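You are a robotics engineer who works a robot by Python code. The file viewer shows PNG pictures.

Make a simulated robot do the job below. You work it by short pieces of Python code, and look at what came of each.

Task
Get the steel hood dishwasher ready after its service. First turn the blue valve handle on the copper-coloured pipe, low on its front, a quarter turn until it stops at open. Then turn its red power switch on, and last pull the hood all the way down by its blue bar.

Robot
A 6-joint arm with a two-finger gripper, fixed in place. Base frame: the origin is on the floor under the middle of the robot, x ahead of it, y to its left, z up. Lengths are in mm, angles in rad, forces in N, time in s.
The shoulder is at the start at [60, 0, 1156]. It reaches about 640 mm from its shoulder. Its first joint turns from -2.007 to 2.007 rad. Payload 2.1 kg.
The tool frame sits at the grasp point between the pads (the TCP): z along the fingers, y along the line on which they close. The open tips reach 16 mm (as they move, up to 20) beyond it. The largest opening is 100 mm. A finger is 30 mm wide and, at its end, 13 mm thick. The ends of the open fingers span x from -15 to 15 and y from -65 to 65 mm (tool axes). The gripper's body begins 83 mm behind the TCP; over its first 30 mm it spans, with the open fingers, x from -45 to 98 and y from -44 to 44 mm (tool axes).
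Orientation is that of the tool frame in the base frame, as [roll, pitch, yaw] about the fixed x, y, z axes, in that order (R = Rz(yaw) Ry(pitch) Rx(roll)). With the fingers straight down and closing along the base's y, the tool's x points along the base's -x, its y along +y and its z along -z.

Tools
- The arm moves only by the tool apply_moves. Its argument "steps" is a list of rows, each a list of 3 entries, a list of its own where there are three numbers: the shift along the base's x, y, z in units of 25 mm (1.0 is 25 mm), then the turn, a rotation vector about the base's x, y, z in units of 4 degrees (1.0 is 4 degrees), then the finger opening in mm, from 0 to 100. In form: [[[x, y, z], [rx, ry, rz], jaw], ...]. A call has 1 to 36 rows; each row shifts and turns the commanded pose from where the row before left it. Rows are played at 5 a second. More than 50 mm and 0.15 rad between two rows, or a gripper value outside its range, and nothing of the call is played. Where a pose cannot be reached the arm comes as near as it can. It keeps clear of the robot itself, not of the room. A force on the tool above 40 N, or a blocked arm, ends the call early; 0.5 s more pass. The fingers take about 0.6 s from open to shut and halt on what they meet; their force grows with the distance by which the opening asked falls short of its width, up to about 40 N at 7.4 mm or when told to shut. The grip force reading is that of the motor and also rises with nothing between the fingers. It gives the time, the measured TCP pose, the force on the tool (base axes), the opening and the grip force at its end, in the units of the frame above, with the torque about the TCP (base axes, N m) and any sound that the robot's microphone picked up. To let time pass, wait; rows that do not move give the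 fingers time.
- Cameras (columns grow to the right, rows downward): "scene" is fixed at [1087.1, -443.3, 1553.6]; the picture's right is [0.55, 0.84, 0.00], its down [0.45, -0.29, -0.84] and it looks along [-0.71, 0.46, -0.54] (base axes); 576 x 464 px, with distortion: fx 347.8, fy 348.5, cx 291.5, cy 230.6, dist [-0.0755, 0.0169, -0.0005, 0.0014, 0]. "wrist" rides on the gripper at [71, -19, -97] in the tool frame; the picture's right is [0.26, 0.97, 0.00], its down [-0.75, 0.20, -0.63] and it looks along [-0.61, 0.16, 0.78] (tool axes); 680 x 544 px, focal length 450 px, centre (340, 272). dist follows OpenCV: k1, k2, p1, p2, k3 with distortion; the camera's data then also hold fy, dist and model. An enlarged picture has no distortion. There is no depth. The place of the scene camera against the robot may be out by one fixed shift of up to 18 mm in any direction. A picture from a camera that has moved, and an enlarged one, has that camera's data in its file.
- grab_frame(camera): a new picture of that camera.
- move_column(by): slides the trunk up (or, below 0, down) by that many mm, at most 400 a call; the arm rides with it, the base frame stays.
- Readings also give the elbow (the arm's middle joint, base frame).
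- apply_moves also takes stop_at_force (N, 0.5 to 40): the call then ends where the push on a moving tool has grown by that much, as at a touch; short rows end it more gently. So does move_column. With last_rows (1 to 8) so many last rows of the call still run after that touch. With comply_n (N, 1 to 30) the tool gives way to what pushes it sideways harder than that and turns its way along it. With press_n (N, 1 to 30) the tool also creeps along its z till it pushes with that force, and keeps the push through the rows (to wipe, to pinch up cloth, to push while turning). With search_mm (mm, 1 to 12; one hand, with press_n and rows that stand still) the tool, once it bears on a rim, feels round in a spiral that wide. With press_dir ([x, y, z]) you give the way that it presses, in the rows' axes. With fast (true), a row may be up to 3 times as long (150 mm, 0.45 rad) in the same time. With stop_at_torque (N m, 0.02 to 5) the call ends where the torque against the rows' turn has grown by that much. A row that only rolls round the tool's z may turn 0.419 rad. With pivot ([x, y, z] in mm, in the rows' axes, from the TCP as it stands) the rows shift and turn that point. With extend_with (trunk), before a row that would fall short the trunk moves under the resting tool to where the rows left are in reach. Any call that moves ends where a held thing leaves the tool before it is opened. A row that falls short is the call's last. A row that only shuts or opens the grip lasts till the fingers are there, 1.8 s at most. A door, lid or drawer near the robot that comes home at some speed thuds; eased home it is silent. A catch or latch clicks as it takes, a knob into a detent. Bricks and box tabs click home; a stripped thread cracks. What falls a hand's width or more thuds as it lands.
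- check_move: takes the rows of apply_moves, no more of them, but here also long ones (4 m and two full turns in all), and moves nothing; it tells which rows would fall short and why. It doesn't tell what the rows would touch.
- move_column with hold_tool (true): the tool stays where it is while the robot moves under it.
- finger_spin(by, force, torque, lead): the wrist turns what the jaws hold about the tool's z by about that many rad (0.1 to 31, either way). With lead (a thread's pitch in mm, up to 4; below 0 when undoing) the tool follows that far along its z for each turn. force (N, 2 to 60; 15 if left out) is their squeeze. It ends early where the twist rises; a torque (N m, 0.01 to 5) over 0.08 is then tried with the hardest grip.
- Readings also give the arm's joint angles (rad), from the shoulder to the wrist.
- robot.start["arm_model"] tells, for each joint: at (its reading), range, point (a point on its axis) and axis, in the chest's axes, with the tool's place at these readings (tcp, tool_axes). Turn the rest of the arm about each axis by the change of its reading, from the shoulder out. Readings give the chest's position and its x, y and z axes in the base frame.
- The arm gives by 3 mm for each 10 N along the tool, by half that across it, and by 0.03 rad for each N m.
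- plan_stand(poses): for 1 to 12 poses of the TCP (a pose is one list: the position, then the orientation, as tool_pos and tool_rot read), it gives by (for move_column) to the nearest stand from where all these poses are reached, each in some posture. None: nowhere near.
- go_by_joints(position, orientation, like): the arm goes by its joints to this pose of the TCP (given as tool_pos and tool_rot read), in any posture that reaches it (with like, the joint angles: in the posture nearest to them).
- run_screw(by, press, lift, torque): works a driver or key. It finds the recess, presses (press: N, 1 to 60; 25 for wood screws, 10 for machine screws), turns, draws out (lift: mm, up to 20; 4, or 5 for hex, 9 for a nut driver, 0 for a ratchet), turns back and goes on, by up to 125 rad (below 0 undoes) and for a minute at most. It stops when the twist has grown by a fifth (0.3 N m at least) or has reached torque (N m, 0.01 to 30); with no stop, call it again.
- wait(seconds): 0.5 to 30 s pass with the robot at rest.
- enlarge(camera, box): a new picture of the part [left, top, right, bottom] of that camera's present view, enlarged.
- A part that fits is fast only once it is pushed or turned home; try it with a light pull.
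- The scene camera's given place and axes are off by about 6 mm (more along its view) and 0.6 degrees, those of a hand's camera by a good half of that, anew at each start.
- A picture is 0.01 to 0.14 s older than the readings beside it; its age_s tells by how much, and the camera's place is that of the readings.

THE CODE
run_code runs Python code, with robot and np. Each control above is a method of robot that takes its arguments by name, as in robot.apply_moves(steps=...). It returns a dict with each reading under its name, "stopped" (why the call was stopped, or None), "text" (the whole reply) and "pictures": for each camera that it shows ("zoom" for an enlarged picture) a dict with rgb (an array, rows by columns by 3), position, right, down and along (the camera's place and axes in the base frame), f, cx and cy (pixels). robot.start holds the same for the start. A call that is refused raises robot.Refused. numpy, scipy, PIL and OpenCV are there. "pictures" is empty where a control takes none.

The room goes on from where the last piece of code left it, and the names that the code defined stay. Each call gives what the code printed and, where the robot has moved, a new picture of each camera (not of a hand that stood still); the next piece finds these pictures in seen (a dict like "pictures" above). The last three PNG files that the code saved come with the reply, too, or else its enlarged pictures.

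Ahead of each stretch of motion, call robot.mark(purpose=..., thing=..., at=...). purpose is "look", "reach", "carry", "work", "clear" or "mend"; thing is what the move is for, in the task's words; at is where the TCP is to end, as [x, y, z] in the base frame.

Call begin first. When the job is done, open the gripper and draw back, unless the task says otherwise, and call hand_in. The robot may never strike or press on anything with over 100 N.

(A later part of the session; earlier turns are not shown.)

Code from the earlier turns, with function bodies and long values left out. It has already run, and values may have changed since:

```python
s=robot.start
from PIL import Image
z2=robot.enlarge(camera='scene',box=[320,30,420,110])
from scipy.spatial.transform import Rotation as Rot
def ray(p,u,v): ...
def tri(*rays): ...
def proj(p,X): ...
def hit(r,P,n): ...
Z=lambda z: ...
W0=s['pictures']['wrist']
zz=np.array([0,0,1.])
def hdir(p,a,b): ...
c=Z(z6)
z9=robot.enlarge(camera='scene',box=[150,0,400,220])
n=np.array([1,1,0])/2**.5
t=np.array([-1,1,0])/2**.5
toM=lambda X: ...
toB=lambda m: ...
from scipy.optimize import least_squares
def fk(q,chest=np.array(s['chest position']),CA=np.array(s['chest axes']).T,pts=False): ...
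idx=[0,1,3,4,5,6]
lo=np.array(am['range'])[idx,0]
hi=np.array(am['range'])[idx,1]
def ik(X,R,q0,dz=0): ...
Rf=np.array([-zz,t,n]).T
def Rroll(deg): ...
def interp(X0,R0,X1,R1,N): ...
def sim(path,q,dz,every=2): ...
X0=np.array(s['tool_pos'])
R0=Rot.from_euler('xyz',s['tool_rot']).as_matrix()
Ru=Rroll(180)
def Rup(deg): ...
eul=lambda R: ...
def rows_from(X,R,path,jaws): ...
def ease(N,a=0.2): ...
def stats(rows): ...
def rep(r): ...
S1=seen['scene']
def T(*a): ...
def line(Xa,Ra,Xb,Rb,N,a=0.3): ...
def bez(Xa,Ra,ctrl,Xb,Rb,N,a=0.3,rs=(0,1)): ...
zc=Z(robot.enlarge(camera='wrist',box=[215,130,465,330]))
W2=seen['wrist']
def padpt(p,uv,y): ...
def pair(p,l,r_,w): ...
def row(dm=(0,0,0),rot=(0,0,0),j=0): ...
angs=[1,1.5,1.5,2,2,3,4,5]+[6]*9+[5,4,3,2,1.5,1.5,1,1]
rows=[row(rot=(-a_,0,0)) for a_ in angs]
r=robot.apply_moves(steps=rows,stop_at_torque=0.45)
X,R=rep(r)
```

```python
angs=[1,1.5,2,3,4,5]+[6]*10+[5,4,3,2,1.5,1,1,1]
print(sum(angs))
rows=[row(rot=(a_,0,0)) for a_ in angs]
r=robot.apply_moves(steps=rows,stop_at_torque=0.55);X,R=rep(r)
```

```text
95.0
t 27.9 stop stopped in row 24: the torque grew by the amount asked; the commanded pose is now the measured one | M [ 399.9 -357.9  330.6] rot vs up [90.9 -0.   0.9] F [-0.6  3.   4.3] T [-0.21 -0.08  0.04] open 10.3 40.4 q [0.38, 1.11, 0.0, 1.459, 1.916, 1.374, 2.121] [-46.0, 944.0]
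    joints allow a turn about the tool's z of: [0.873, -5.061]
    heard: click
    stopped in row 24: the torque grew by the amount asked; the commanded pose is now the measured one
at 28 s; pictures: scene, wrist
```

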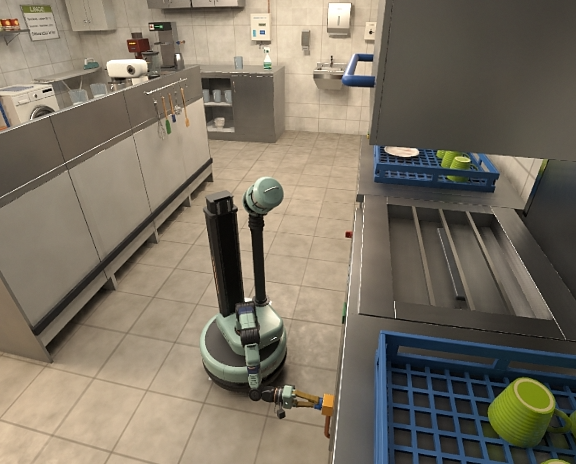

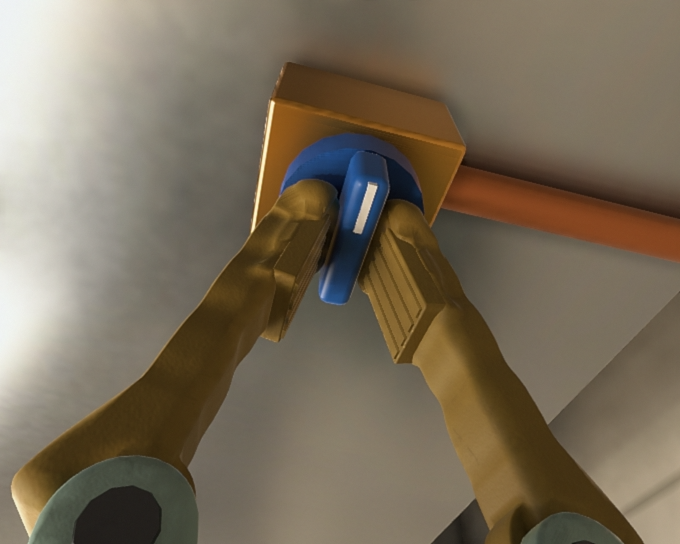

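```python
qc=np.array(r['joint angles']);DZ=-(791+r['trunk travel left (down, up)'][0]);print(DZ,r['chest position'])
ch=np.array(s['chest position'])+[0,0,DZ]
print(toM(fk(qc,ch)[0]),toM(X))
Xr=toB([362,-357,333]);qr,e=ik(Xr,Rup(90),qc,DZ);print(qr,e)
Xs=toB([368,125,700]);qs,e=ik(Xs,Ru,[-1.8,0,0,1.4,-1.3,1.1,0],DZ);print(qs,e)
qs2,e=ik(Xs,Ru,[-1.8,0,0,1.4,-1.3,1.1,-2.5],DZ);print(qs2,e)
qs3,e=ik(Xs,Rf,[-1.8,0,0,1.4,-1.3,1.1,1.5],DZ);print(qs3,e)
for k in np.linspace(0,1,11):
    Xk,Rk,P=fk(qr+(qs-qr)*k,ch,pts=True);print(toM(Xk).round(0),toM(Rk[:,2]).round(2),toM(P[5]).round(0),toM(P[3]).round(0))
print('pole',[hit(ray(S1,262,303),zz*h,zz).round(0) for h in (280,310)])
print('START',toM(hit(ray(c,296,104),n*462,n)), 'display',toM(hit(ray(W0,522,121),n*467,n)))
ze=robot.enlarge(camera='scene',box=[170,165,370,425])
```

```text
-745.0 [3.3, 1.1, 411.7]
[ 398.503 -355.346  332.041] [ 399.869 -357.867  330.6  ]
[0.481 1.053 0.    1.573 1.838 1.422 2.066] 1.4522077891436693e-11
[-1.794 -0.113  0.     1.491 -1.451  1.021 -1.797] 1.7692707380668103e-13
[-1.794 -0.113  0.     1.491 -1.451  1.021 -1.797] 2.7139023263105296e-13
[-1.794 -0.113  0.     1.491 -1.451  1.021  1.344] 3.2720181058137506e-13
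[ 362. -357.  333.] [ 1. -0. -0.] [ 142. -357.  333.] [ 104. -237.  494.]
[ 408. -236.  332.] [ 0.88  0.44 -0.19] [ 215. -333.  373.] [ 141. -209.  517.]
[ 405. -136.  322.] [ 0.58  0.7  -0.42] [ 278. -290.  414.] [ 167. -173.  539.]
[379. -73. 310.] [ 0.24  0.71 -0.66] [ 326. -229.  455.] [ 180. -133.  559.]
[355. -47. 306.] [-0.    0.51 -0.86] [ 355. -158.  496.] [180. -93. 577.]
[350. -42. 320.] [-0.05  0.19 -0.98] [362. -83. 536.] [168. -58. 593.]
[368. -37. 356.] [ 0.1  -0.12 -0.99] [346. -12. 574.] [146. -32. 606.]
[396. -17. 417.] [ 0.38 -0.3  -0.87] [312.  49. 610.] [119. -16. 617.]
[415.  24. 500.] [ 0.69 -0.32 -0.65] [263.  94. 643.] [ 91. -13. 625.]
[408.  77. 598.] [ 0.92 -0.2  -0.34] [206. 120. 673.] [ 65. -20. 630.]
[368. 125. 700.] [ 1. -0.  0.] [148. 125. 700.] [ 46. -38. 632.]
pole [array([-88., 146., 280.]), array([-61., 132., 310.])]
START [ 462.    -304.465  771.682] display [ 467.    -102.888  772.732]
at 28 s; pictures: 031_zoom.png
```

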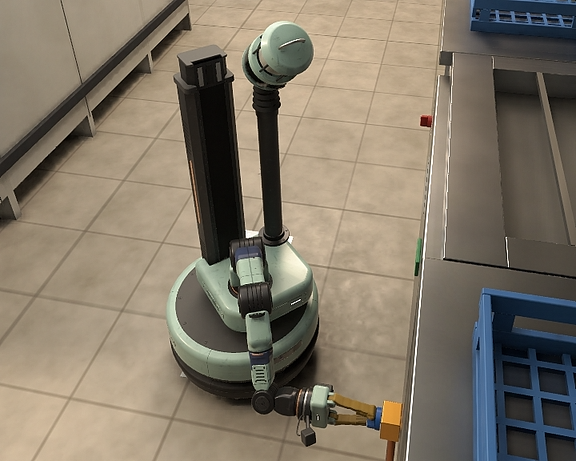

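```python
robot.mark(purpose='clear',thing='blue valve handle',at=toB([350,-358,331]).round().tolist())
rows=[row(j=36),row((-4,0,0),j=36),row((-12,0,0),j=36),row((-16,0,0),j=36),row((-12,0,0),j=36),row((-6,0,0),j=36)]
r=robot.apply_moves(steps=rows);X,R=rep(r)
qr=np.array(r['joint angles']);DZ=-(791+r['trunk travel left (down, up)'][0]);ch=np.array(s['chest position'])+[0,0,DZ]
Xs=toB([372,122,740]);qs,e=ik(Xs,Ru,[-1.8,0,0,1.4,1.7,-1.1,1.3],DZ);print(qs,e)
qg,e=ik(toB([440,130,772]),Ru,qs,DZ+55);print(qg,e)
def qb(ctrl,k):
    P=list(ctrl)
    while len(P)>1: P=[P[i]*(1-k)+P[i+1]*k for i in range(len(P)-1)]
    return P[0]
ctrl=[qr,np.array([0.3,-0.1,0,1.7,1.8,1.4,1.8]),np.array([-0.9,-0.45,0,1.4,1.8,0.8,1.5]),qs]
for k in np.linspace(0,1,16):
    qk=qb(ctrl,k);Xk,Rk,P=fk(qk,ch,pts=True);print(toM(Xk).round(0),toM(Rk[:,2]).round(2),toM(P[5]).round(0),qk.round(2))
zd=Z(robot.enlarge(camera='scene',box=[285,380,345,428]))
```

```text
t 31.1 stop None | M [ 349.2 -356.6  330.6] rot vs up [91.3  0.1  0.5] F [-0.4  0.   0.1] T [-0.01 -0.02  0.01] open 36.0 0.1 q [0.522, 1.061, 0.0, 1.59, 1.803, 1.463, 2.068] [-46.0, 944.0]
    joints allow a turn about the tool's z of: [0.873, -5.061]
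[-1.769 -0.023  0.     1.174  1.835 -1.041  1.079] 5.001495879252715e-13
[-1.556  0.171  0.     1.061  1.9   -0.828  1.102] 3.874224051419089e-12
[ 348. -356.  331.] [1.   0.01 0.01] [ 128. -357.  328.] [0.52 1.06 0.   1.59 1.8  1.46 2.07]
[ 368. -346.  410.] [1.   0.06 0.05] [ 149. -360.  399.] [0.46 0.84 0.   1.61 1.8  1.44 2.01]
[ 390. -318.  481.] [0.99 0.13 0.07] [ 172. -346.  465.] [0.38 0.64 0.   1.61 1.8  1.41 1.96]
[ 410. -274.  544.] [0.98 0.2  0.09] [ 195. -318.  523.] [0.28 0.46 0.   1.61 1.8  1.36 1.9 ]
[ 425. -221.  599.] [0.96 0.27 0.12] [ 215. -281.  573.] [0.16 0.3  0.   1.6  1.8  1.28 1.85]
[ 434. -163.  647.] [0.93 0.34 0.14] [ 230. -237.  615.] [0.02 0.17 0.   1.58 1.8  1.19 1.79]
[ 435. -105.  690.] [0.9  0.39 0.18] [ 237. -191.  650.] [-0.13  0.05  0.    1.56  1.8   1.08  1.73]
[428. -50. 730.] [0.87 0.43 0.24] [ 237. -146.  678.] [-0.29 -0.04  0.    1.53  1.8   0.95  1.66]
[416.  -3. 765.] [0.84 0.46 0.3 ] [ 231. -104.  700.] [-0.47 -0.11  0.    1.49  1.81  0.8   1.6 ]
[401.  35. 795.] [0.81 0.46 0.36] [222. -66. 717.] [-0.65 -0.16  0.    1.45  1.81  0.62  1.53]
[387.  62. 819.] [0.8  0.43 0.41] [210. -33. 730.] [-0.84 -0.19  0.    1.41  1.81  0.41  1.46]
[378.  80. 833.] [0.82 0.38 0.43] [198.  -4. 739.] [-1.03 -0.2   0.    1.36  1.81  0.18  1.39]
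[376.  93. 835.] [0.86 0.31 0.41] [187.  25. 745.] [-1.22 -0.19  0.    1.31  1.82 -0.08  1.32]
[378. 104. 820.] [0.92 0.23 0.33] [177.  54. 748.] [-1.41 -0.15  0.    1.27  1.82 -0.37  1.24]
[380. 114. 788.] [0.97 0.13 0.19] [166.  86. 746.] [-1.59 -0.1   0.    1.22  1.83 -0.69  1.16]
[372. 122. 740.] [ 1. -0.  0.] [152. 122. 740.] [-1.77 -0.02  0.    1.17  1.83 -1.04  1.08]
at 31 s; pictures: scene, wrist, 033_zoom.png
```

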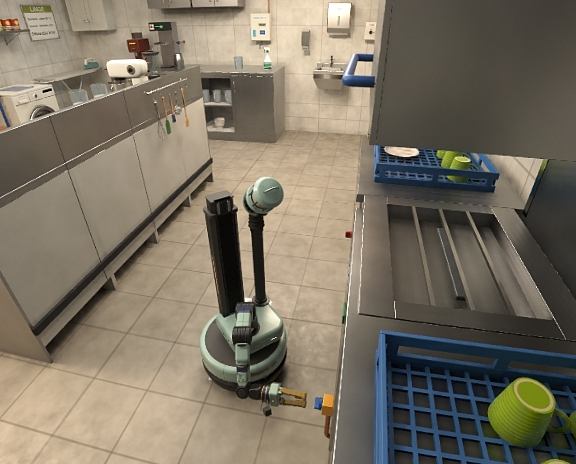

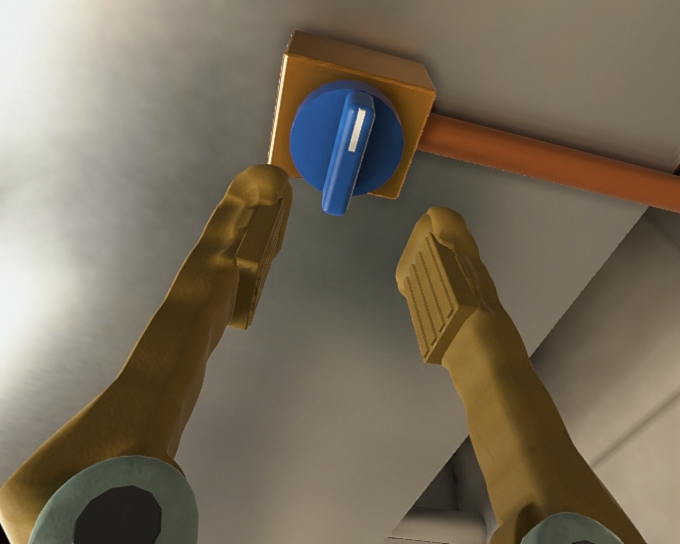

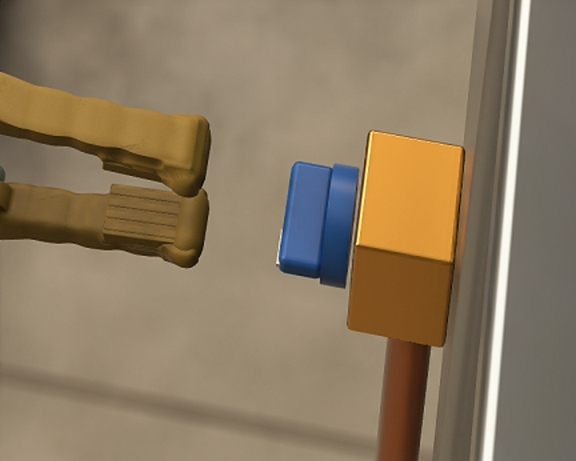

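```python
from math import comb
def optpath(qa,qz,ch,nmax,deg=5,NS=22,zmax=None):
    ks=np.linspace(0,1,NS);B=np.array([[comb(deg,i)*k**i*(1-k)**(deg-i) for i in range(deg+1)] for k in ks])
    def C(x):
        c=np.zeros((deg+1,7));c[0]=qa;c[-1]=qz;c[1:-1][:,idx]=x.reshape(-1,6);return c
    def f(x):
        Q=B@C(x);F=[fk(q,ch) for q in Q];P=np.array([toM(a[0]) for a in F])
        res=[np.diff(Q,axis=0).ravel(),np.diff(P,axis=0).ravel()/150,np.maximum(P[:,0]-nmax,0)/30,np.maximum(lo+0.06-Q[:,idx],0).ravel()*10,np.maximum(Q[:,idx]-hi+0.06,0).ravel()*10]
        if zmax: res.append(np.maximum(P[:,2]-zmax,0)/100)
        return np.concatenate(res)
    x0=np.array([qa+(qz-qa)*i/deg for i in range(1,deg)])[:,idx].ravel()
    x0=np.array([qb(ctrl,i/deg) for i in range(1,deg)])[:,idx].ravel()
    return C(least_squares(f,x0,max_nfev=40).x)
C=optpath(qr,qs,ch,392)
for k in np.linspace(0,1,16):
    qk=qb(list(C),k);Xk,Rk,P=fk(qk,ch,pts=True);print(toM(Xk).round(0),toM(Rk[:,2]).round(2),toM(P[5]).round(0),qk.round(2))
```

```text
[ 348. -356.  331.] [1.   0.01 0.01] [ 128. -357.  328.] [0.52 1.06 0.   1.59 1.8  1.46 2.07]
[ 364. -310.  361.] [ 0.99  0.16 -0.03] [ 147. -346.  368.] [0.46 0.9  0.   1.69 1.69 1.46 2.  ]
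[ 376. -264.  395.] [ 0.95  0.29 -0.1 ] [ 166. -328.  417.] [0.38 0.7  0.   1.78 1.6  1.42 1.94]
[ 383. -216.  429.] [ 0.91  0.39 -0.17] [ 184. -301.  467.] [0.29 0.5  0.   1.85 1.51 1.38 1.87]
[ 388. -167.  461.] [ 0.86  0.45 -0.24] [ 199. -267.  513.] [0.18 0.31 0.   1.91 1.45 1.33 1.8 ]
[ 391. -118.  491.] [ 0.82  0.5  -0.27] [ 211. -229.  551.] [0.05 0.14 0.   1.94 1.41 1.28 1.74]
[392. -69. 520.] [ 0.79  0.55 -0.29] [ 218. -189.  583.] [-0.09  0.    0.    1.95  1.39  1.22  1.67]
[392. -21. 549.] [ 0.77  0.58 -0.27] [ 223. -149.  607.] [-0.25 -0.1   0.    1.94  1.39  1.14  1.61]
[392.  24. 579.] [ 0.76  0.61 -0.22] [ 225. -110.  627.] [-0.43 -0.18  0.    1.92  1.42  1.01  1.54]
[392.  66. 612.] [ 0.77  0.63 -0.14] [223. -72. 643.] [-0.62 -0.23  0.    1.89  1.46  0.84  1.47]
[392. 101. 646.] [ 0.79  0.61 -0.05] [219. -34. 656.] [-0.83 -0.25  0.    1.85  1.52  0.62  1.41]
[393. 125. 678.] [0.83 0.56 0.04] [211.   2. 668.] [-1.04 -0.26  0.    1.79  1.59  0.34  1.34]
[393. 137. 704.] [0.88 0.46 0.1 ] [198.  37. 681.] [-1.25 -0.24  0.    1.71  1.66  0.01  1.28]
[390. 137. 722.] [0.94 0.31 0.11] [183.  69. 697.] [-1.46 -0.2   0.    1.59  1.73 -0.36  1.21]
[383. 129. 732.] [0.99 0.14 0.07] [166.  98. 716.] [-1.63 -0.13  0.    1.43  1.79 -0.72  1.15]
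[372. 122. 740.] [ 1. -0.  0.] [152. 122. 740.] [-1.77 -0.02  0.    1.17  1.83 -1.04  1.08]
at 31 s; pictures: none, as the robot has not moved
```

```python
def jpath(C,ch,X,R,N,a=0.15):
    ks=np.linspace(0,1,200);Q=[qb(list(C),k) for k in ks];F=[fk(q,ch) for q in Q]
    ds=[np.linalg.norm([np.linalg.norm(F[i+1][0]-F[i][0])/40,np.linalg.norm(Rot.from_matrix(F[i+1][1]@F[i][1].T).as_rotvec())/0.12,np.abs(Q[i+1]-Q[i]).max()/0.2]) for i in range(199)]
    S=np.r_[0,np.cumsum(ds)];S/=S[-1]
    off=X-F[0][0];Roff=Rot.from_matrix(R@F[0][1].T).as_rotvec();out=[]
    for u in ease(N,a):
        k=np.interp(u,S,ks);Xk,Rk=fk(qb(list(C),k),ch)
        out.append((Xk+off*(1-u),Rot.from_rotvec(Roff*(1-u)).as_matrix()@Rk))
    return out
path=jpath(C,ch,X,R,32)
rows2=rows_from(X,R,path,36);print(stats(rows2))
print(robot.check_move(steps=rows2)['text'])
```

```text
(np.float64(33.131803847201525), np.float64(0.12369731389493624))
every row is in reach
at 31 s; pictures: scene, wrist
```

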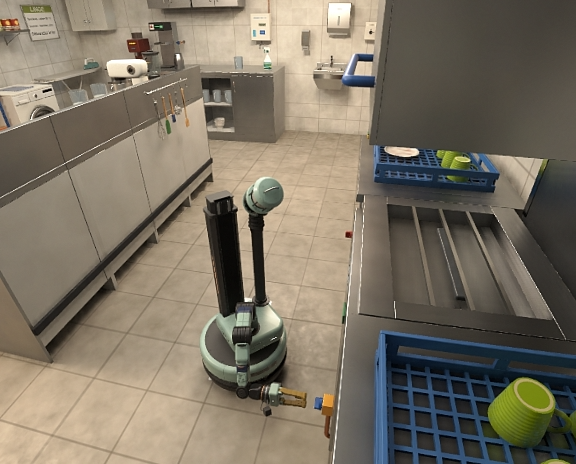

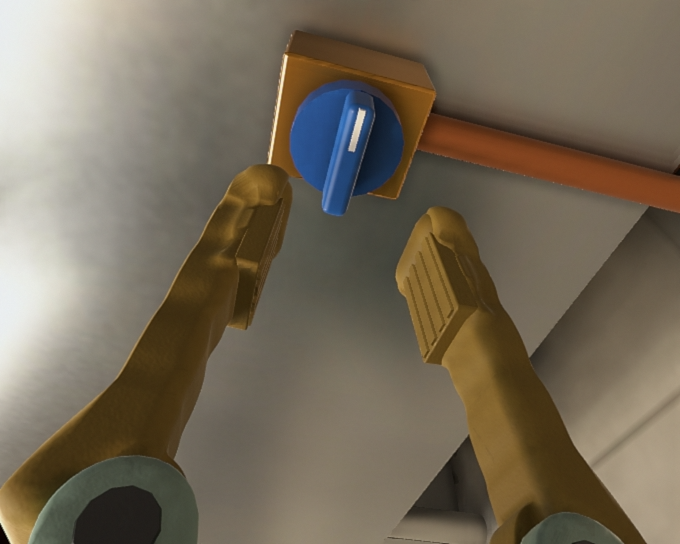

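```python
robot.mark(purpose='reach',thing='red power switch',at=toB([437,125,772]).round().tolist())
r=robot.apply_moves(steps=rows2);X,R=rep(r)
W3=robot.grab_frame(camera='wrist')['pictures']['wrist']
Image.fromarray(W3['rgb']).save('w3.png')
if r['stopped'] is None and np.linalg.norm(X-Xs)<15:
    r=robot.move_column(by=50);X,R=rep(r)
```

```text
t 37.8 stop None | M [373.9 121.6 737.6] rot vs up [-0.3 -0.   0.1] F [0.  0.3 0.3] T [ 0.03 -0.01 -0.02] open 36.0 0.0 q [-1.78, -0.033, 0.0, 1.196, 1.817, -1.042, 1.091] [-46.0, 944.0]
    joints allow a turn about the tool's z of: [1.92, -4.014]
t 39.0 stop None | M [375.2 121.2 787.6] rot vs up [-0.2 -0.   0.1] F [ 0.1  0.9 -0.1] T [-0.04  0.02 -0.04] open 36.0 0.0 q [-1.78, -0.03, 0.0, 1.19, 1.817, -1.042, 1.089] [-96.0, 894.0]
at 39 s; pictures: scene, wrist, w3.png
```

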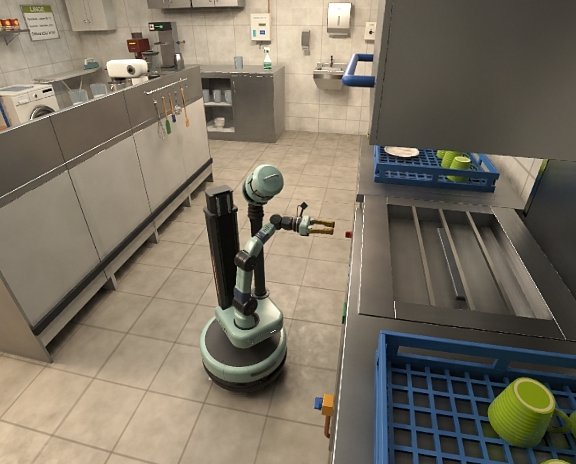

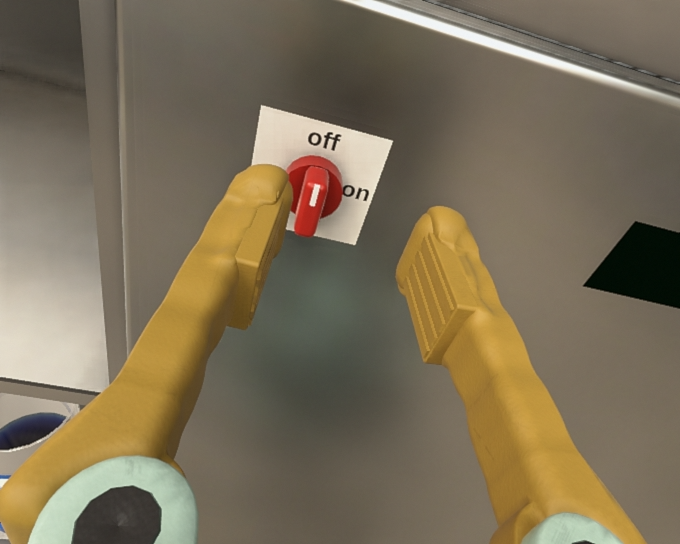

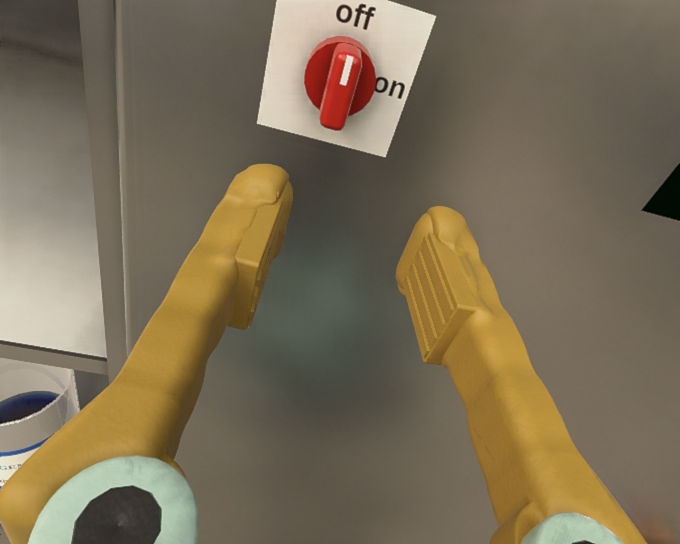

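```python
W4=seen['wrist']
print('plate TR',T(ray(W3,436,16),ray(W4,393,141)),'BR',T(ray(W3,386,157),ray(W4,355.5,245)))
print('mark top',T(ray(W3,350,56),ray(W4,317,184)),'mark bot',T(ray(W3,343,84.5),ray(W4,312.5,206)))
zf=Z(robot.enlarge(camera='wrist',box=[230,100,420,252]))
zg=Z(robot.enlarge(camera='scene',box=[300,205,360,253]))
```

```text
plate TR (array([466.1,  98.9, 789.2]), array([0.5, 0.5])) BR (array([466.1,  98.7, 731.4]), array([0.5, 0.5]))
mark top (array([441.4, 128. , 773.1]), array([0.6, 0.6])) mark bot (array([438.6, 127.9, 764.3]), array([0.4, 0.4]))
at 39 s; pictures: 041_zoom.png, 042_zoom.png
```

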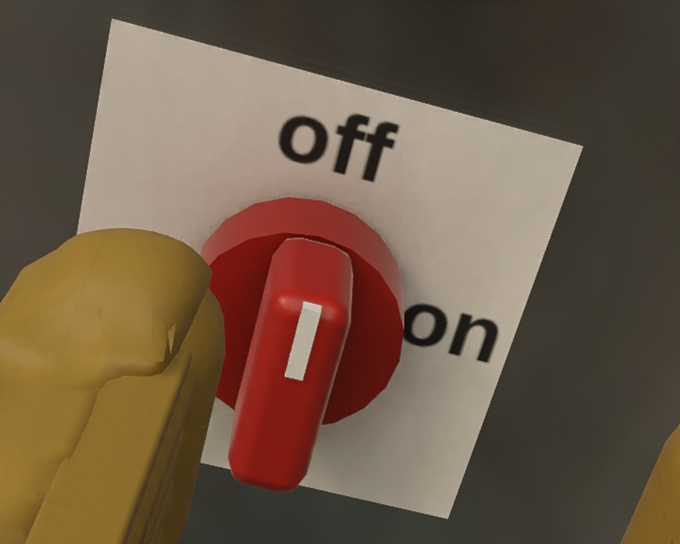

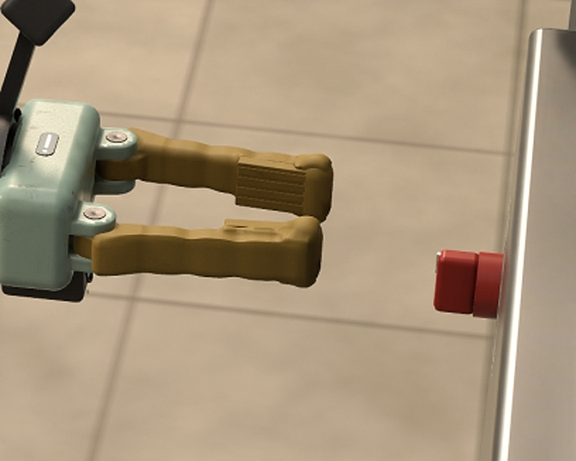

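```python
for p,h in [((322,252),787),((333,187),787),((434,283),761),((475,285),761)]:
    print(p,toM(hit(ray(zg,*p),zz*(h+12),zz)).round(1))
for nn in (465,467,469):
    P=[toM(hit(ray(zf,*p),n*nn,n)) for p in [(112,19),(583,147),(448,519)]]
    print(nn,np.round(P,1).tolist(),((P[0]+P[2])/2).round(1))
print([toM(hit(ray(zf,*p),n*440,n)).round(1) for p in [(312,299),(263,490)]])
```

```text
(322, 252) [381.8 107.7 799. ]
(333, 187) [381.1 161.1 799. ]
(434, 283) [428.9 133.8 773. ]
(475, 285) [446.2 135.8 773. ]
465 [[465.0, 157.3, 789.8], [465.0, 99.6, 789.6], [465.0, 99.7, 732.1]] [465.  128.5 761. ]
467 [[467.0, 157.4, 789.0], [467.0, 99.2, 788.9], [467.0, 99.2, 730.8]] [467.  128.3 759.9]
469 [[469.0, 157.6, 788.3], [469.0, 98.7, 788.2], [469.0, 98.7, 729.4]] [469.  128.2 758.9]
[array([440. , 128.7, 774.1]), array([440. , 128.4, 747.3])]
at 39 s; pictures: none, as the robot has not moved
```

```python
Xg=toB([434.5,128.8,760.3])
robot.mark(purpose='reach',thing='red power switch',at=Xg.round().tolist())
path=bez(X,R,[toB([402,128.8,760.3])],Xg,Ru,8)
r=robot.apply_moves(steps=rows_from(X,R,path,[36,33,30,27,27,27,27,27]));X,R=rep(r)
zg=Z(robot.enlarge(camera='scene',box=[310,210,370,258]))
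```

```text
t 40.9 stop None | M [432.7 129.8 761.6] rot vs up [0.1 0.2 0.1] F [ 0.6  1.1 -0.8] T [0.01 0.01 0.02] open 27.5 0.0 q [-1.592, 0.117, 0.0, 1.154, 1.845, -0.845, 1.166] [-96.0, 894.0]
    joints allow a turn about the tool's z of: [1.745, -4.189]
at 41 s; pictures: scene, wrist, 044_zoom.png
```

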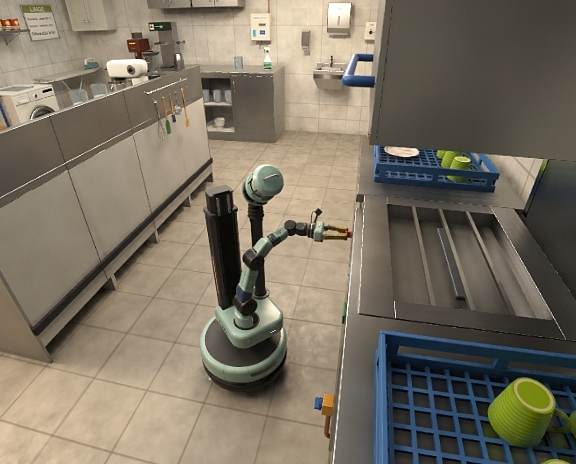

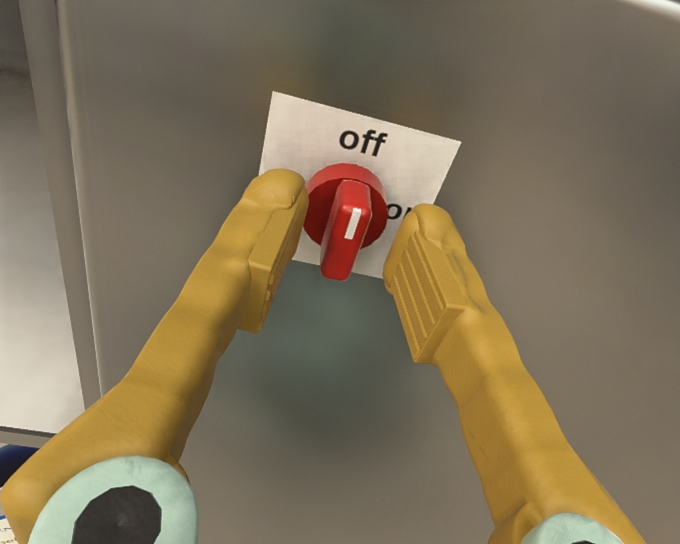

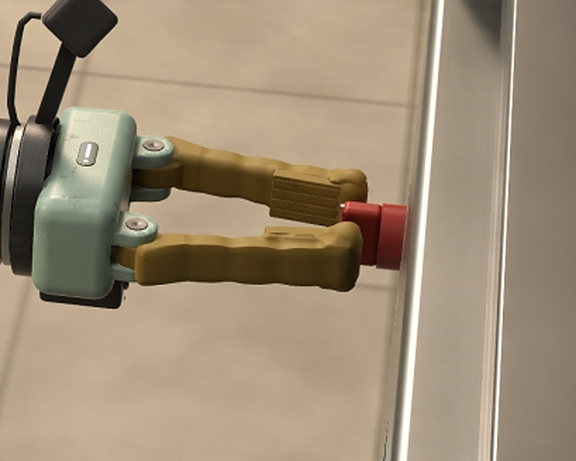

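```python
W5=seen['wrist']
P=np.array([toM(hit(ray(W5,*p),n*441.5,n)) for p in [(357.5,205),(334,280)]]);cen=P.mean(0);print(P,cen)
Pp=np.array([toM(hit(ray(W5,*p),n*468,n)) for p in [(273,91),(462,142)]]);print(Pp)
d=cen-toM(X);d[0]=4;print(d)
assert abs(d[1])<4 and abs(d[2])<4
r=robot.apply_moves(steps=[row(d*0.6,j=22),row(d*0.4,j=16),row(j=0),row(j=0)]);X,R=rep(r)
if r['stopped'] is None and 7<r['opening']<13 and np.linalg.norm(r['contact_force'])<12:
    robot.mark(purpose='work',thing='red power switch',at=X.round().tolist())
    angs=[2,4,6]+[8]*8+[6,4,2.5,1.5,1,1,1];print(sum(angs))
    r=robot.apply_moves(steps=[row(rot=(a_,0,0)) for a_ in angs],stop_at_torque=0.45);X,R=rep(r)
```

```text
[[441.5   127.689 773.434]
 [441.5   127.266 745.909]] [441.5   127.477 759.672]
[[468.    156.525 788.399]
 [468.     97.735 788.187]]
[ 4.    -2.348 -1.928]
t 42.3 stop None | M [437.5 130.3 758.7] rot vs up [0.  0.3 0.4] F [2.5 6.1 2.2] T [-0.   -0.08  0.04] open 9.8 39.9 q [-1.573, 0.126, 0.0, 1.15, 1.854, -0.824, 1.166] [-96.0, 894.0]
    mean force: [-1.53, 5.03, 2.28]
    joints allow a turn about the tool's z of: [1.745, -4.189]
93.0
t 46.4 stop stopped in row 18: the torque grew by the amount asked; the commanded pose is now the measured one | M [437.9 130.7 760.5] rot vs up [90.8  0.2  0.3] F [-1.4  4.9  1.3] T [-0.13 -0.03 -0.04] open 9.8 39.7 q [-1.574, 0.129, 0.0, 1.154, 1.838, -0.82, 2.765] [-96.0, 894.0]
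    joints allow a turn about the tool's z of: [0.175, -5.76]
    heard: click
    stopped in row 18: the torque grew by the amount asked; the commanded pose is now the measured one
at 46 s; pictures: scene, wrist
```

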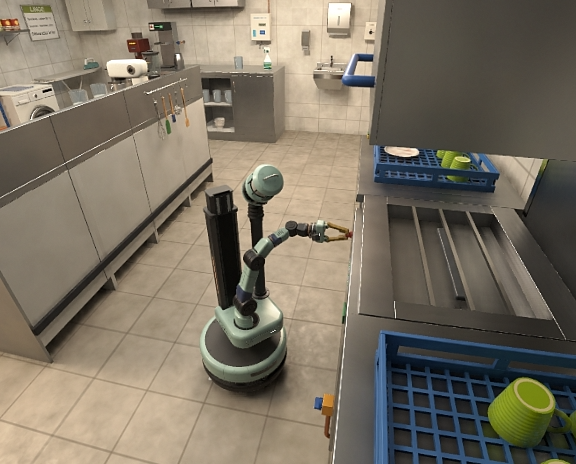

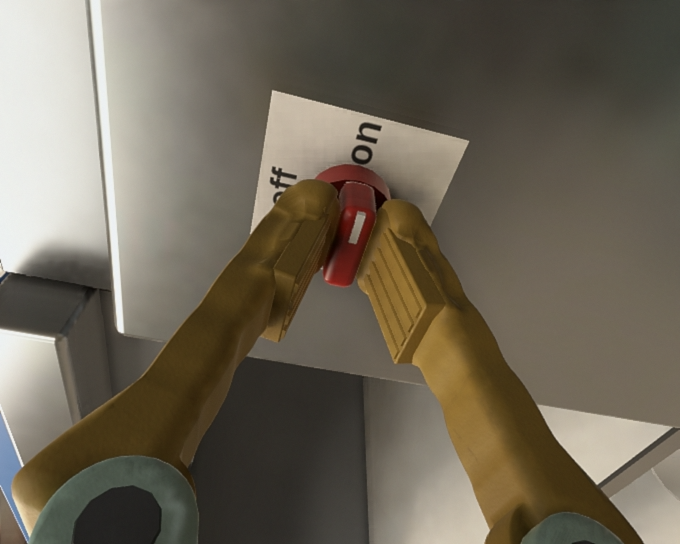

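```python
qc=np.array(r['joint angles']);DZ=-(791+r['trunk travel left (down, up)'][0]);zs=1156+DZ;print(DZ,zs)
for tt in (-10,10,40):
  for rz in (345,360):
    print('--',tt,rz)
    q=sim(interp(X,R,toB([400,125,765]),Rup(90),2),qc,DZ)
    q=sim(interp(toB([400,125,765]),Rup(90),toB([370,tt,zs+rz]),Rup(90),4),q,DZ)
    q=sim(interp(toB([370,tt,zs+rz]),Rup(90),toB([428,tt,zs+rz]),Rup(90),2),q,DZ)
# scene-camera bias at the start pose, from the fingertips
for nm,uv,y in (('R',(241,335),-57),('L',(321,317),57)):
    Pt=X0+R0@np.array([0,y,16]);print(nm,toM(Pt).round(1),toM(hit(ray(Z(z9),*uv),Pt,t)).round(1))
```

```text
-695.0 461.0
-- -10 345
[400. 125. 765.] [-1.67  0.    0.    1.28  1.8  -0.92  2.78] 0.0
[385.  58. 786.] [-1.47 -0.22  0.    1.4   2.01 -0.77  2.57] 0.0
[370. -10. 806.] [-1.09 -0.31  0.    1.32  2.62 -0.65  2.  ] 5.1
[428. -10. 806.] [-0.98 -0.11  0.    1.17  2.76 -0.54  1.9 ] 0.0
-- -10 360
[400. 125. 765.] [-1.67  0.    0.    1.28  1.8  -0.92  2.78] 0.0
[385.  58. 793.] [-1.47 -0.2   0.    1.34  2.04 -0.79  2.51] 0.0
[370. -10. 821.] [-1.08 -0.29  0.    1.24  2.67 -0.68  1.95] 0.0
[428. -10. 821.] [-0.98 -0.05  0.    1.01  2.81 -0.63  1.84] 0.0
-- 10 345
[400. 125. 765.] [-1.67  0.    0.    1.28  1.8  -0.92  2.78] 0.0
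[385.  67. 786.] [-1.52 -0.19  0.    1.37  1.97 -0.81  2.59] 0.0
[370.  10. 806.] [-1.24 -0.31  0.    1.35  2.38 -0.69  2.21] 0.6
[428.  10. 806.] [-1.09 -0.08  0.    1.15  2.57 -0.59  2.07] 0.0
-- 10 360
[400. 125. 765.] [-1.67  0.    0.    1.28  1.8  -0.92  2.78] 0.0
[385.  67. 793.] [-1.52 -0.17  0.    1.31  2.   -0.83  2.54] 0.0
[370.  10. 821.] [-1.24 -0.27  0.    1.22  2.44 -0.75  2.12] 0.0
[428.  10. 821.] [-1.09 -0.02  0.    0.98  2.64 -0.68  1.97] 0.0
-- 40 345
[400. 125. 765.] [-1.67  0.    0.    1.28  1.8  -0.92  2.78] 0.0
[385.  82. 786.] [-1.58 -0.14  0.    1.33  1.92 -0.86  2.63] 0.0
[370.  40. 806.] [-1.44 -0.25  0.    1.31  2.14 -0.81  2.39] 0.0
[428.  40. 806.] [-1.25 -0.03  0.    1.09  2.35 -0.68  2.24] 0.0
-- 40 360
[400. 125. 765.] [-1.67  0.    0.    1.28  1.8  -0.92  2.78] 0.0
[385.  82. 793.] [-1.58 -0.12  0.    1.26  1.96 -0.88  2.57] 0.0
[370.  40. 821.] [-1.44 -0.2   0.    1.16  2.21 -0.86  2.29] 0.0
[428.  40. 821.] [-1.25  0.04  0.    0.91  2.44 -0.76  2.12] 0.0
R [ 192.  -275.7 1224.3] [ 180.9 -275.7 1236. ]
L [ 272.5 -195.1 1224.1] [ 267.5 -195.1 1238.2]
at 46 s; pictures: none, as the robot has not moved
```

```python
Xq=toB([368,15,817])
robot.mark(purpose='clear',thing='red power switch',at=toB([398,130,761]).round().tolist())
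r=robot.apply_moves(steps=[row(j=36),row((-5,0,0),j=36),row((-13,0,0),j=36),row((-14,0,0),j=40),row((-8,0,0),j=44)]);X,R=rep(r)
W6=robot.grab_frame(camera='wrist')['pictures']['wrist'];Image.fromarray(W6['rgb']).save('w6.png')
path=bez(X,R,[toB([372,95,795])],Xq,Rup(90),8)
rows=rows_from(X,R,path,np.linspace(48,76,8))
ck=robot.check_move(steps=rows)['text'];print(ck)
if 'every row is in reach' in ck:
    robot.mark(purpose='reach',thing="hood's blue bar",at=toB([426,15,1423]).round().tolist())
    r=robot.apply_moves(steps=rows);X,R=rep(r)
    W7=robot.grab_frame(camera='wrist')['pictures']['wrist'];Image.fromarray(W7['rgb']).save('w7.png')
    if r['stopped'] is None and toM(X)[0]<375:
        r=robot.move_column(by=400);X,R=rep(r)
        zh=Z(robot.enlarge(camera='scene',box=[250,35,410,163]));Image.fromarray(zh['rgb']).save('zh.png')
```

```text
t 48.8 stop None | M [398.1 129.1 760.6] rot vs up [91.1  0.3  0.2] F [-0.1 -1.1 -0.5] T [ 0.03 -0.03  0.  ] open 44.1 0.0 q [-1.703, -0.007, 0.0, 1.318, 1.761, -0.935, 2.838] [-96.0, 894.0]
    joints allow a turn about the tool's z of: [0.175, -5.76]
every row is in reach
t 51.4 stop None | M [367.8  14.4 816.7] rot vs up [89.8 -0.2 -0.1] F [ 0.  -0.4  0.7] T [0.04 0.02 0.02] open 76.1 0.0 q [-1.316, -0.293, 0.0, 1.274, 2.32, -0.766, 2.222] [-96.0, 894.0]
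    joints allow a turn about the tool's z of: [0.698, -5.236]
t 56.6 stop None | M [ 369.    14.8 1216.9] rot vs up [89.9 -0.2  0. ] F [0.4 0.8 0. ] T [-0.01 -0.02  0.01] open 76.1 0.0 q [-1.323, -0.3, 0.0, 1.283, 2.309, -0.77, 2.231] [-496.0, 494.0]
at 57 s; pictures: scene, wrist, w6.png, w7.png, zh.png
```

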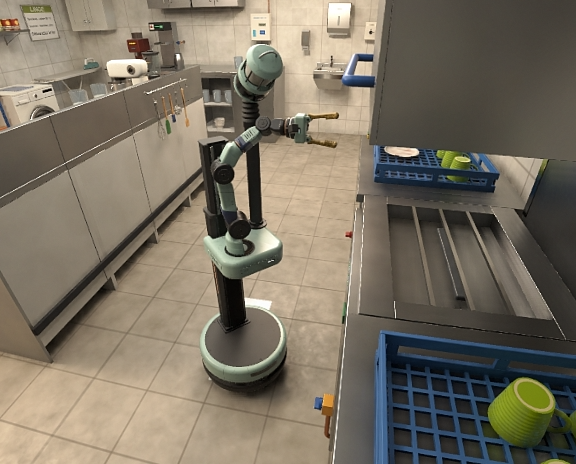

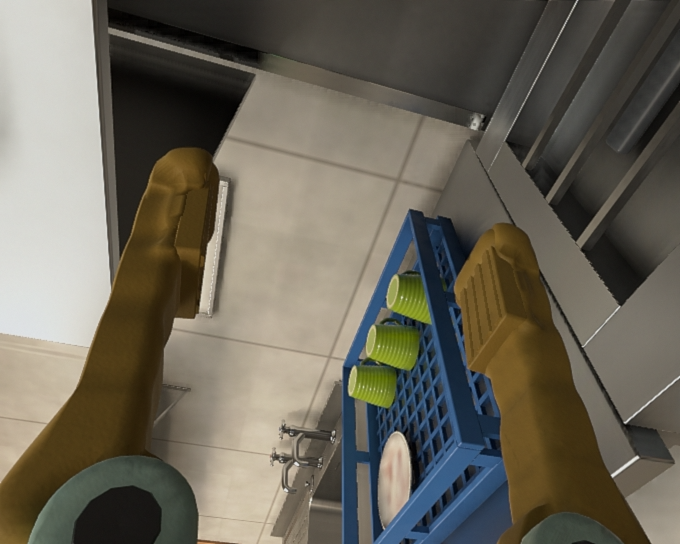

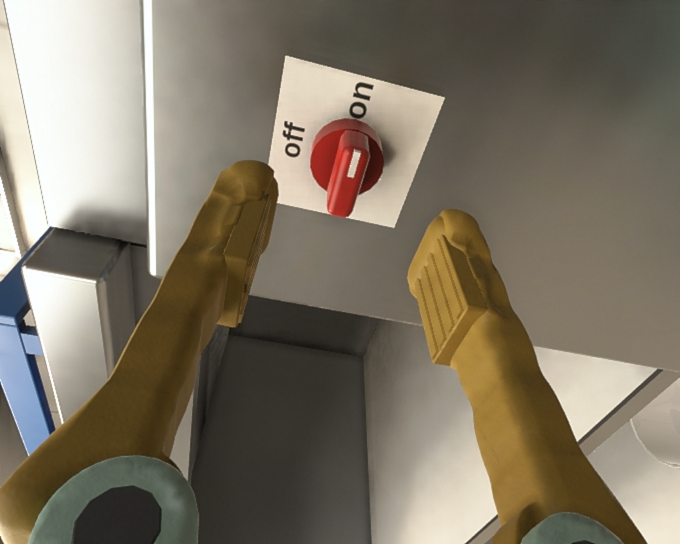

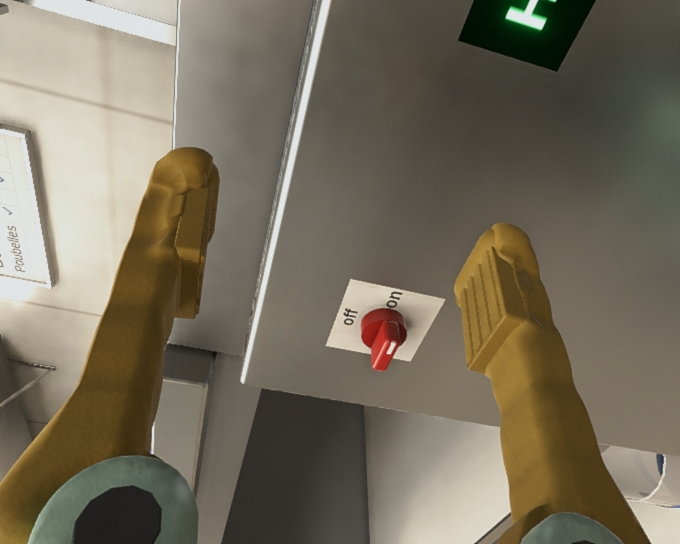

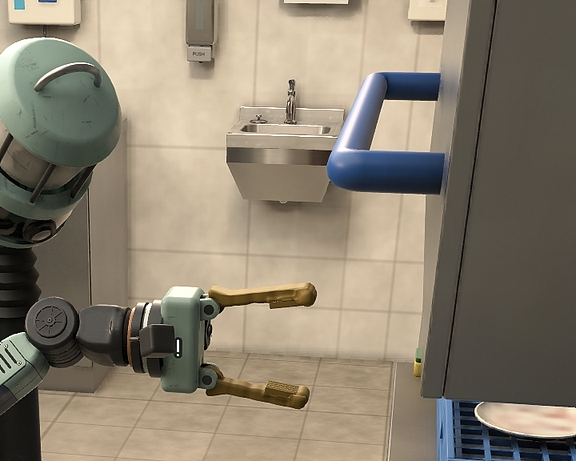

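```python
tips=np.array([toM(hit(ray(zh,*p),t*15,t)) for p in [(316,293),(309,398)]]);print(tips)
bias=toM(X)+[18,0,0]-tips.mean(0);print(bias)
A_=toM(hit(ray(Z(z2),207,164),zz*1436,zz));B_=toM(hit(ray(Z(z2),160,296),zz*1436,zz))
bar=A_+(B_-A_)*(15-A_[1])/(B_[1]-A_[1])+bias;print('bar',bar)
if bar[0]-13-(toM(X)[0]+20)>10:
    r=robot.move_column(by=float(bar[2]-X[2]));X,R=rep(r)
    zh=Z(robot.enlarge(camera='scene',box=[290,25,390,105]))
```

```text
[[ 377.066   15.    1281.598]
 [ 377.585   15.    1186.241]]
[  9.714  -0.221 -17.019]
bar [ 421.112   14.779 1418.981]
t 59.7 stop None | M [ 369.5   14.5 1418. ] rot vs up [89.9 -0.2  0. ] F [-0.6  0.6 -0.2] T [ 0.02 -0.01  0.01] open 76.1 0.0 q [-1.328, -0.304, 0.0, 1.285, 2.306, -0.773, 2.234] [-698.0, 292.0]
at 60 s; pictures: scene, wrist, 058_zoom.png
```

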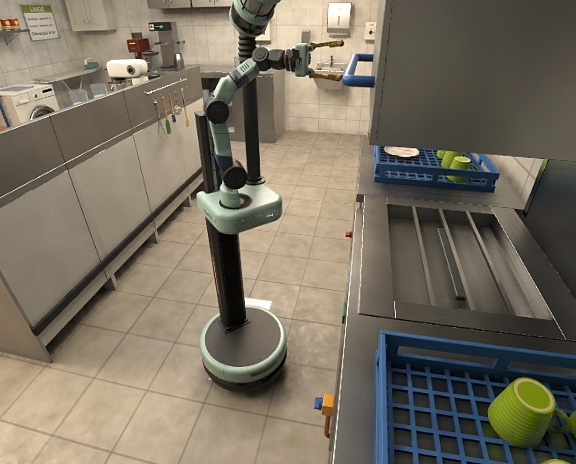

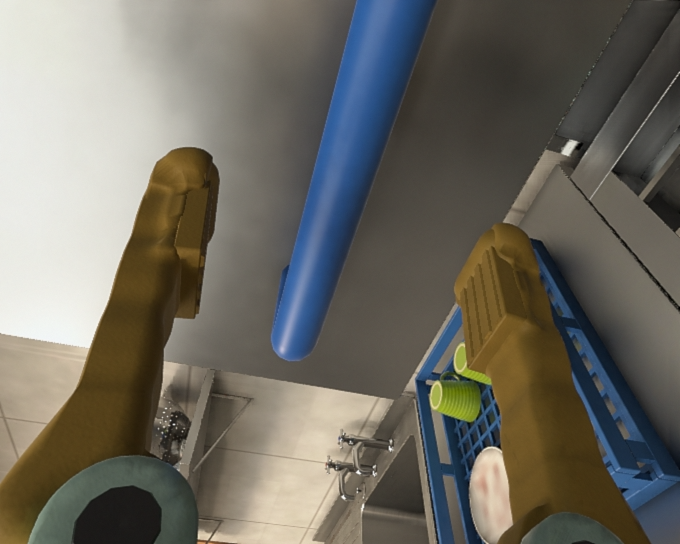

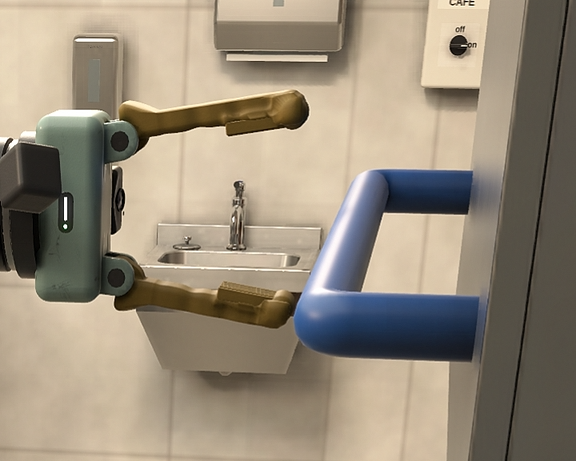

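```python
W8=seen['wrist']
E=np.array([toM(hit(ray(W8,*p),n*421,n)) for p in [(356,0),(432,18),(306,200),(363,214)]]);print(E)
zb_=E[:,2].mean();print(zb_)
assert abs(zb_-1419)<12
Xg=toB([428,15,zb_])
robot.mark(purpose='reach',thing="hood's blue bar",at=Xg.round().tolist())
path=line(X,R,Xg,Rup(90),7)
rows=rows_from(X,R,path,[76,74,70,65,60,55,50])
r=robot.apply_moves(steps=rows+[row(j=0),row(j=0),row(j=0)]);X,R=rep(r)
zh=Z(robot.enlarge(camera='scene',box=[295,25,395,105]))
```

```text
[[ 421.     -36.342 1428.238]
 [ 421.     -37.779 1405.316]
 [ 421.      31.652 1428.086]
 [ 421.      31.933 1405.353]]
1416.7479997923106
t 62.6 stop None | M [ 429.1   15.3 1419.6] rot vs up [90.1 -0.   0.5] F [ 3.3 -0.   7.5] T [-0.04 -0.02 -0.08] open 10.2 39.5 q [-1.136, -0.072, 0.0, 1.065, 2.548, -0.651, 2.059] [-698.0, 292.0]
    mean force: [1.84, 1.9, 7.36]
    joints allow a turn about the tool's z of: [0.873, -5.061]
at 63 s; pictures: scene, wrist, 061_zoom.png
```

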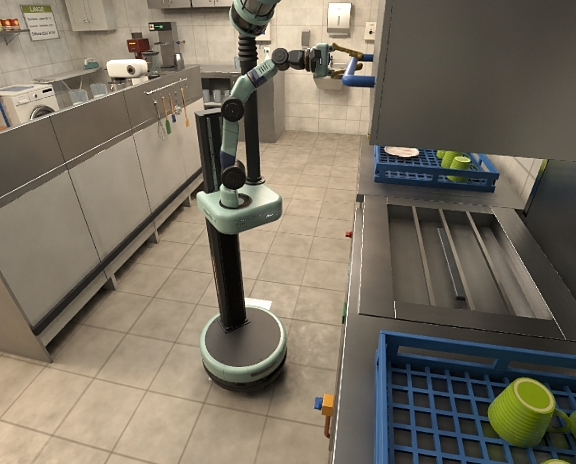

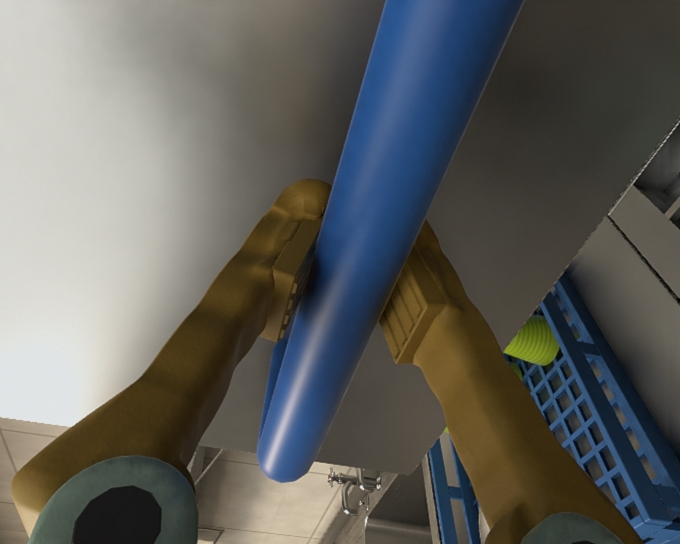

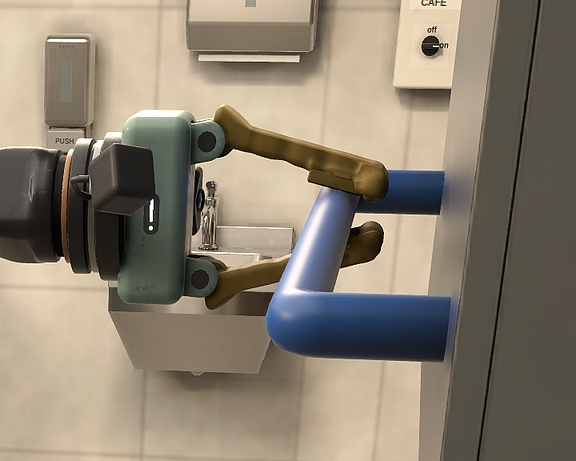

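```python
robot.mark(purpose='work',thing="hood's blue bar",at=toB([429,15,988]).round().tolist())
r=robot.move_column(by=-400);X,R=rep(r)
zh=Z(robot.enlarge(camera='scene',box=[320,260,440,356]))
```

```text
t 67.8 stop None | M [ 428.    13.8 1021.3] rot vs up [90.1 -0.   0.7] F [ 7.1  0.  12.9] T [ 0.   -0.01 -0.23] open 10.2 40.1 q [-1.127, -0.052, 0.0, 1.03, 2.571, -0.658, 2.035] [-298.0, 692.0]
at 68 s; pictures: scene, wrist, 064_zoom.png
```

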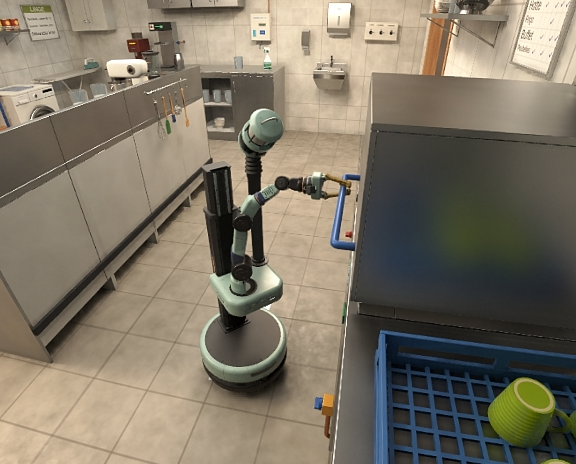

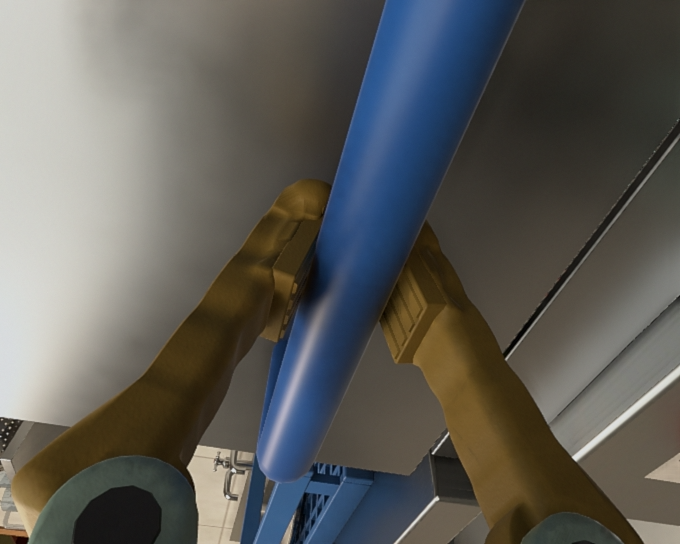

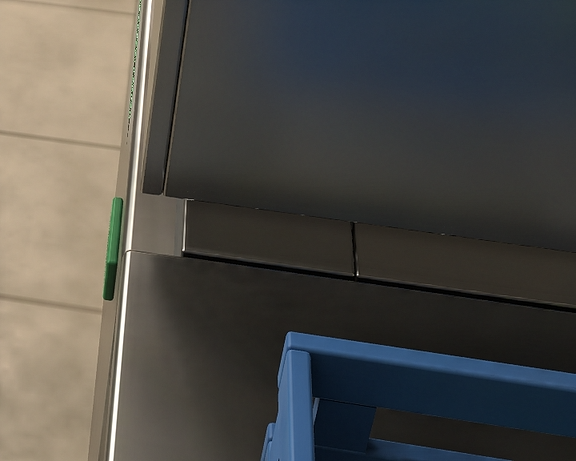

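```python
print(toM(hit(ray(zh,166,196),t*-434,t)))
rows=[row((0.3,0,-5)) for _ in range(3)]+[row((0,0,-5)) for _ in range(2)]+[row((0,0,-2.5)) for _ in range(14)]
r=robot.apply_moves(steps=rows,stop_at_force=15);X,R=rep(r)
zh=Z(robot.enlarge(camera='scene',box=[320,260,440,356]))
```

```text
[ 482.034 -434.     944.18 ]
t 69.6 stop stopped in row 7: the force on the tool changed by as much as was asked; the commanded pose now lies on the row's line, as far along as the tool got | M [ 429.5   15.4 1001. ] rot vs up [90.1 -0.2  0.7] F [-0.6  0.4  0. ] T [-0.11  0.13  0.2 ] open 9.5 39.9 q [-1.127, -0.126, 0.0, 1.241, 2.454, -0.548, 2.178] [-298.0, 692.0]
    joints allow a turn about the tool's z of: [0.698, -5.236]
    heard: thud
    stopped in row 7: the force on the tool changed by as much as was asked; the commanded pose now lies on the row's line, as far along as the tool got
at 70 s; pictures: scene, wrist, 067_zoom.png
```

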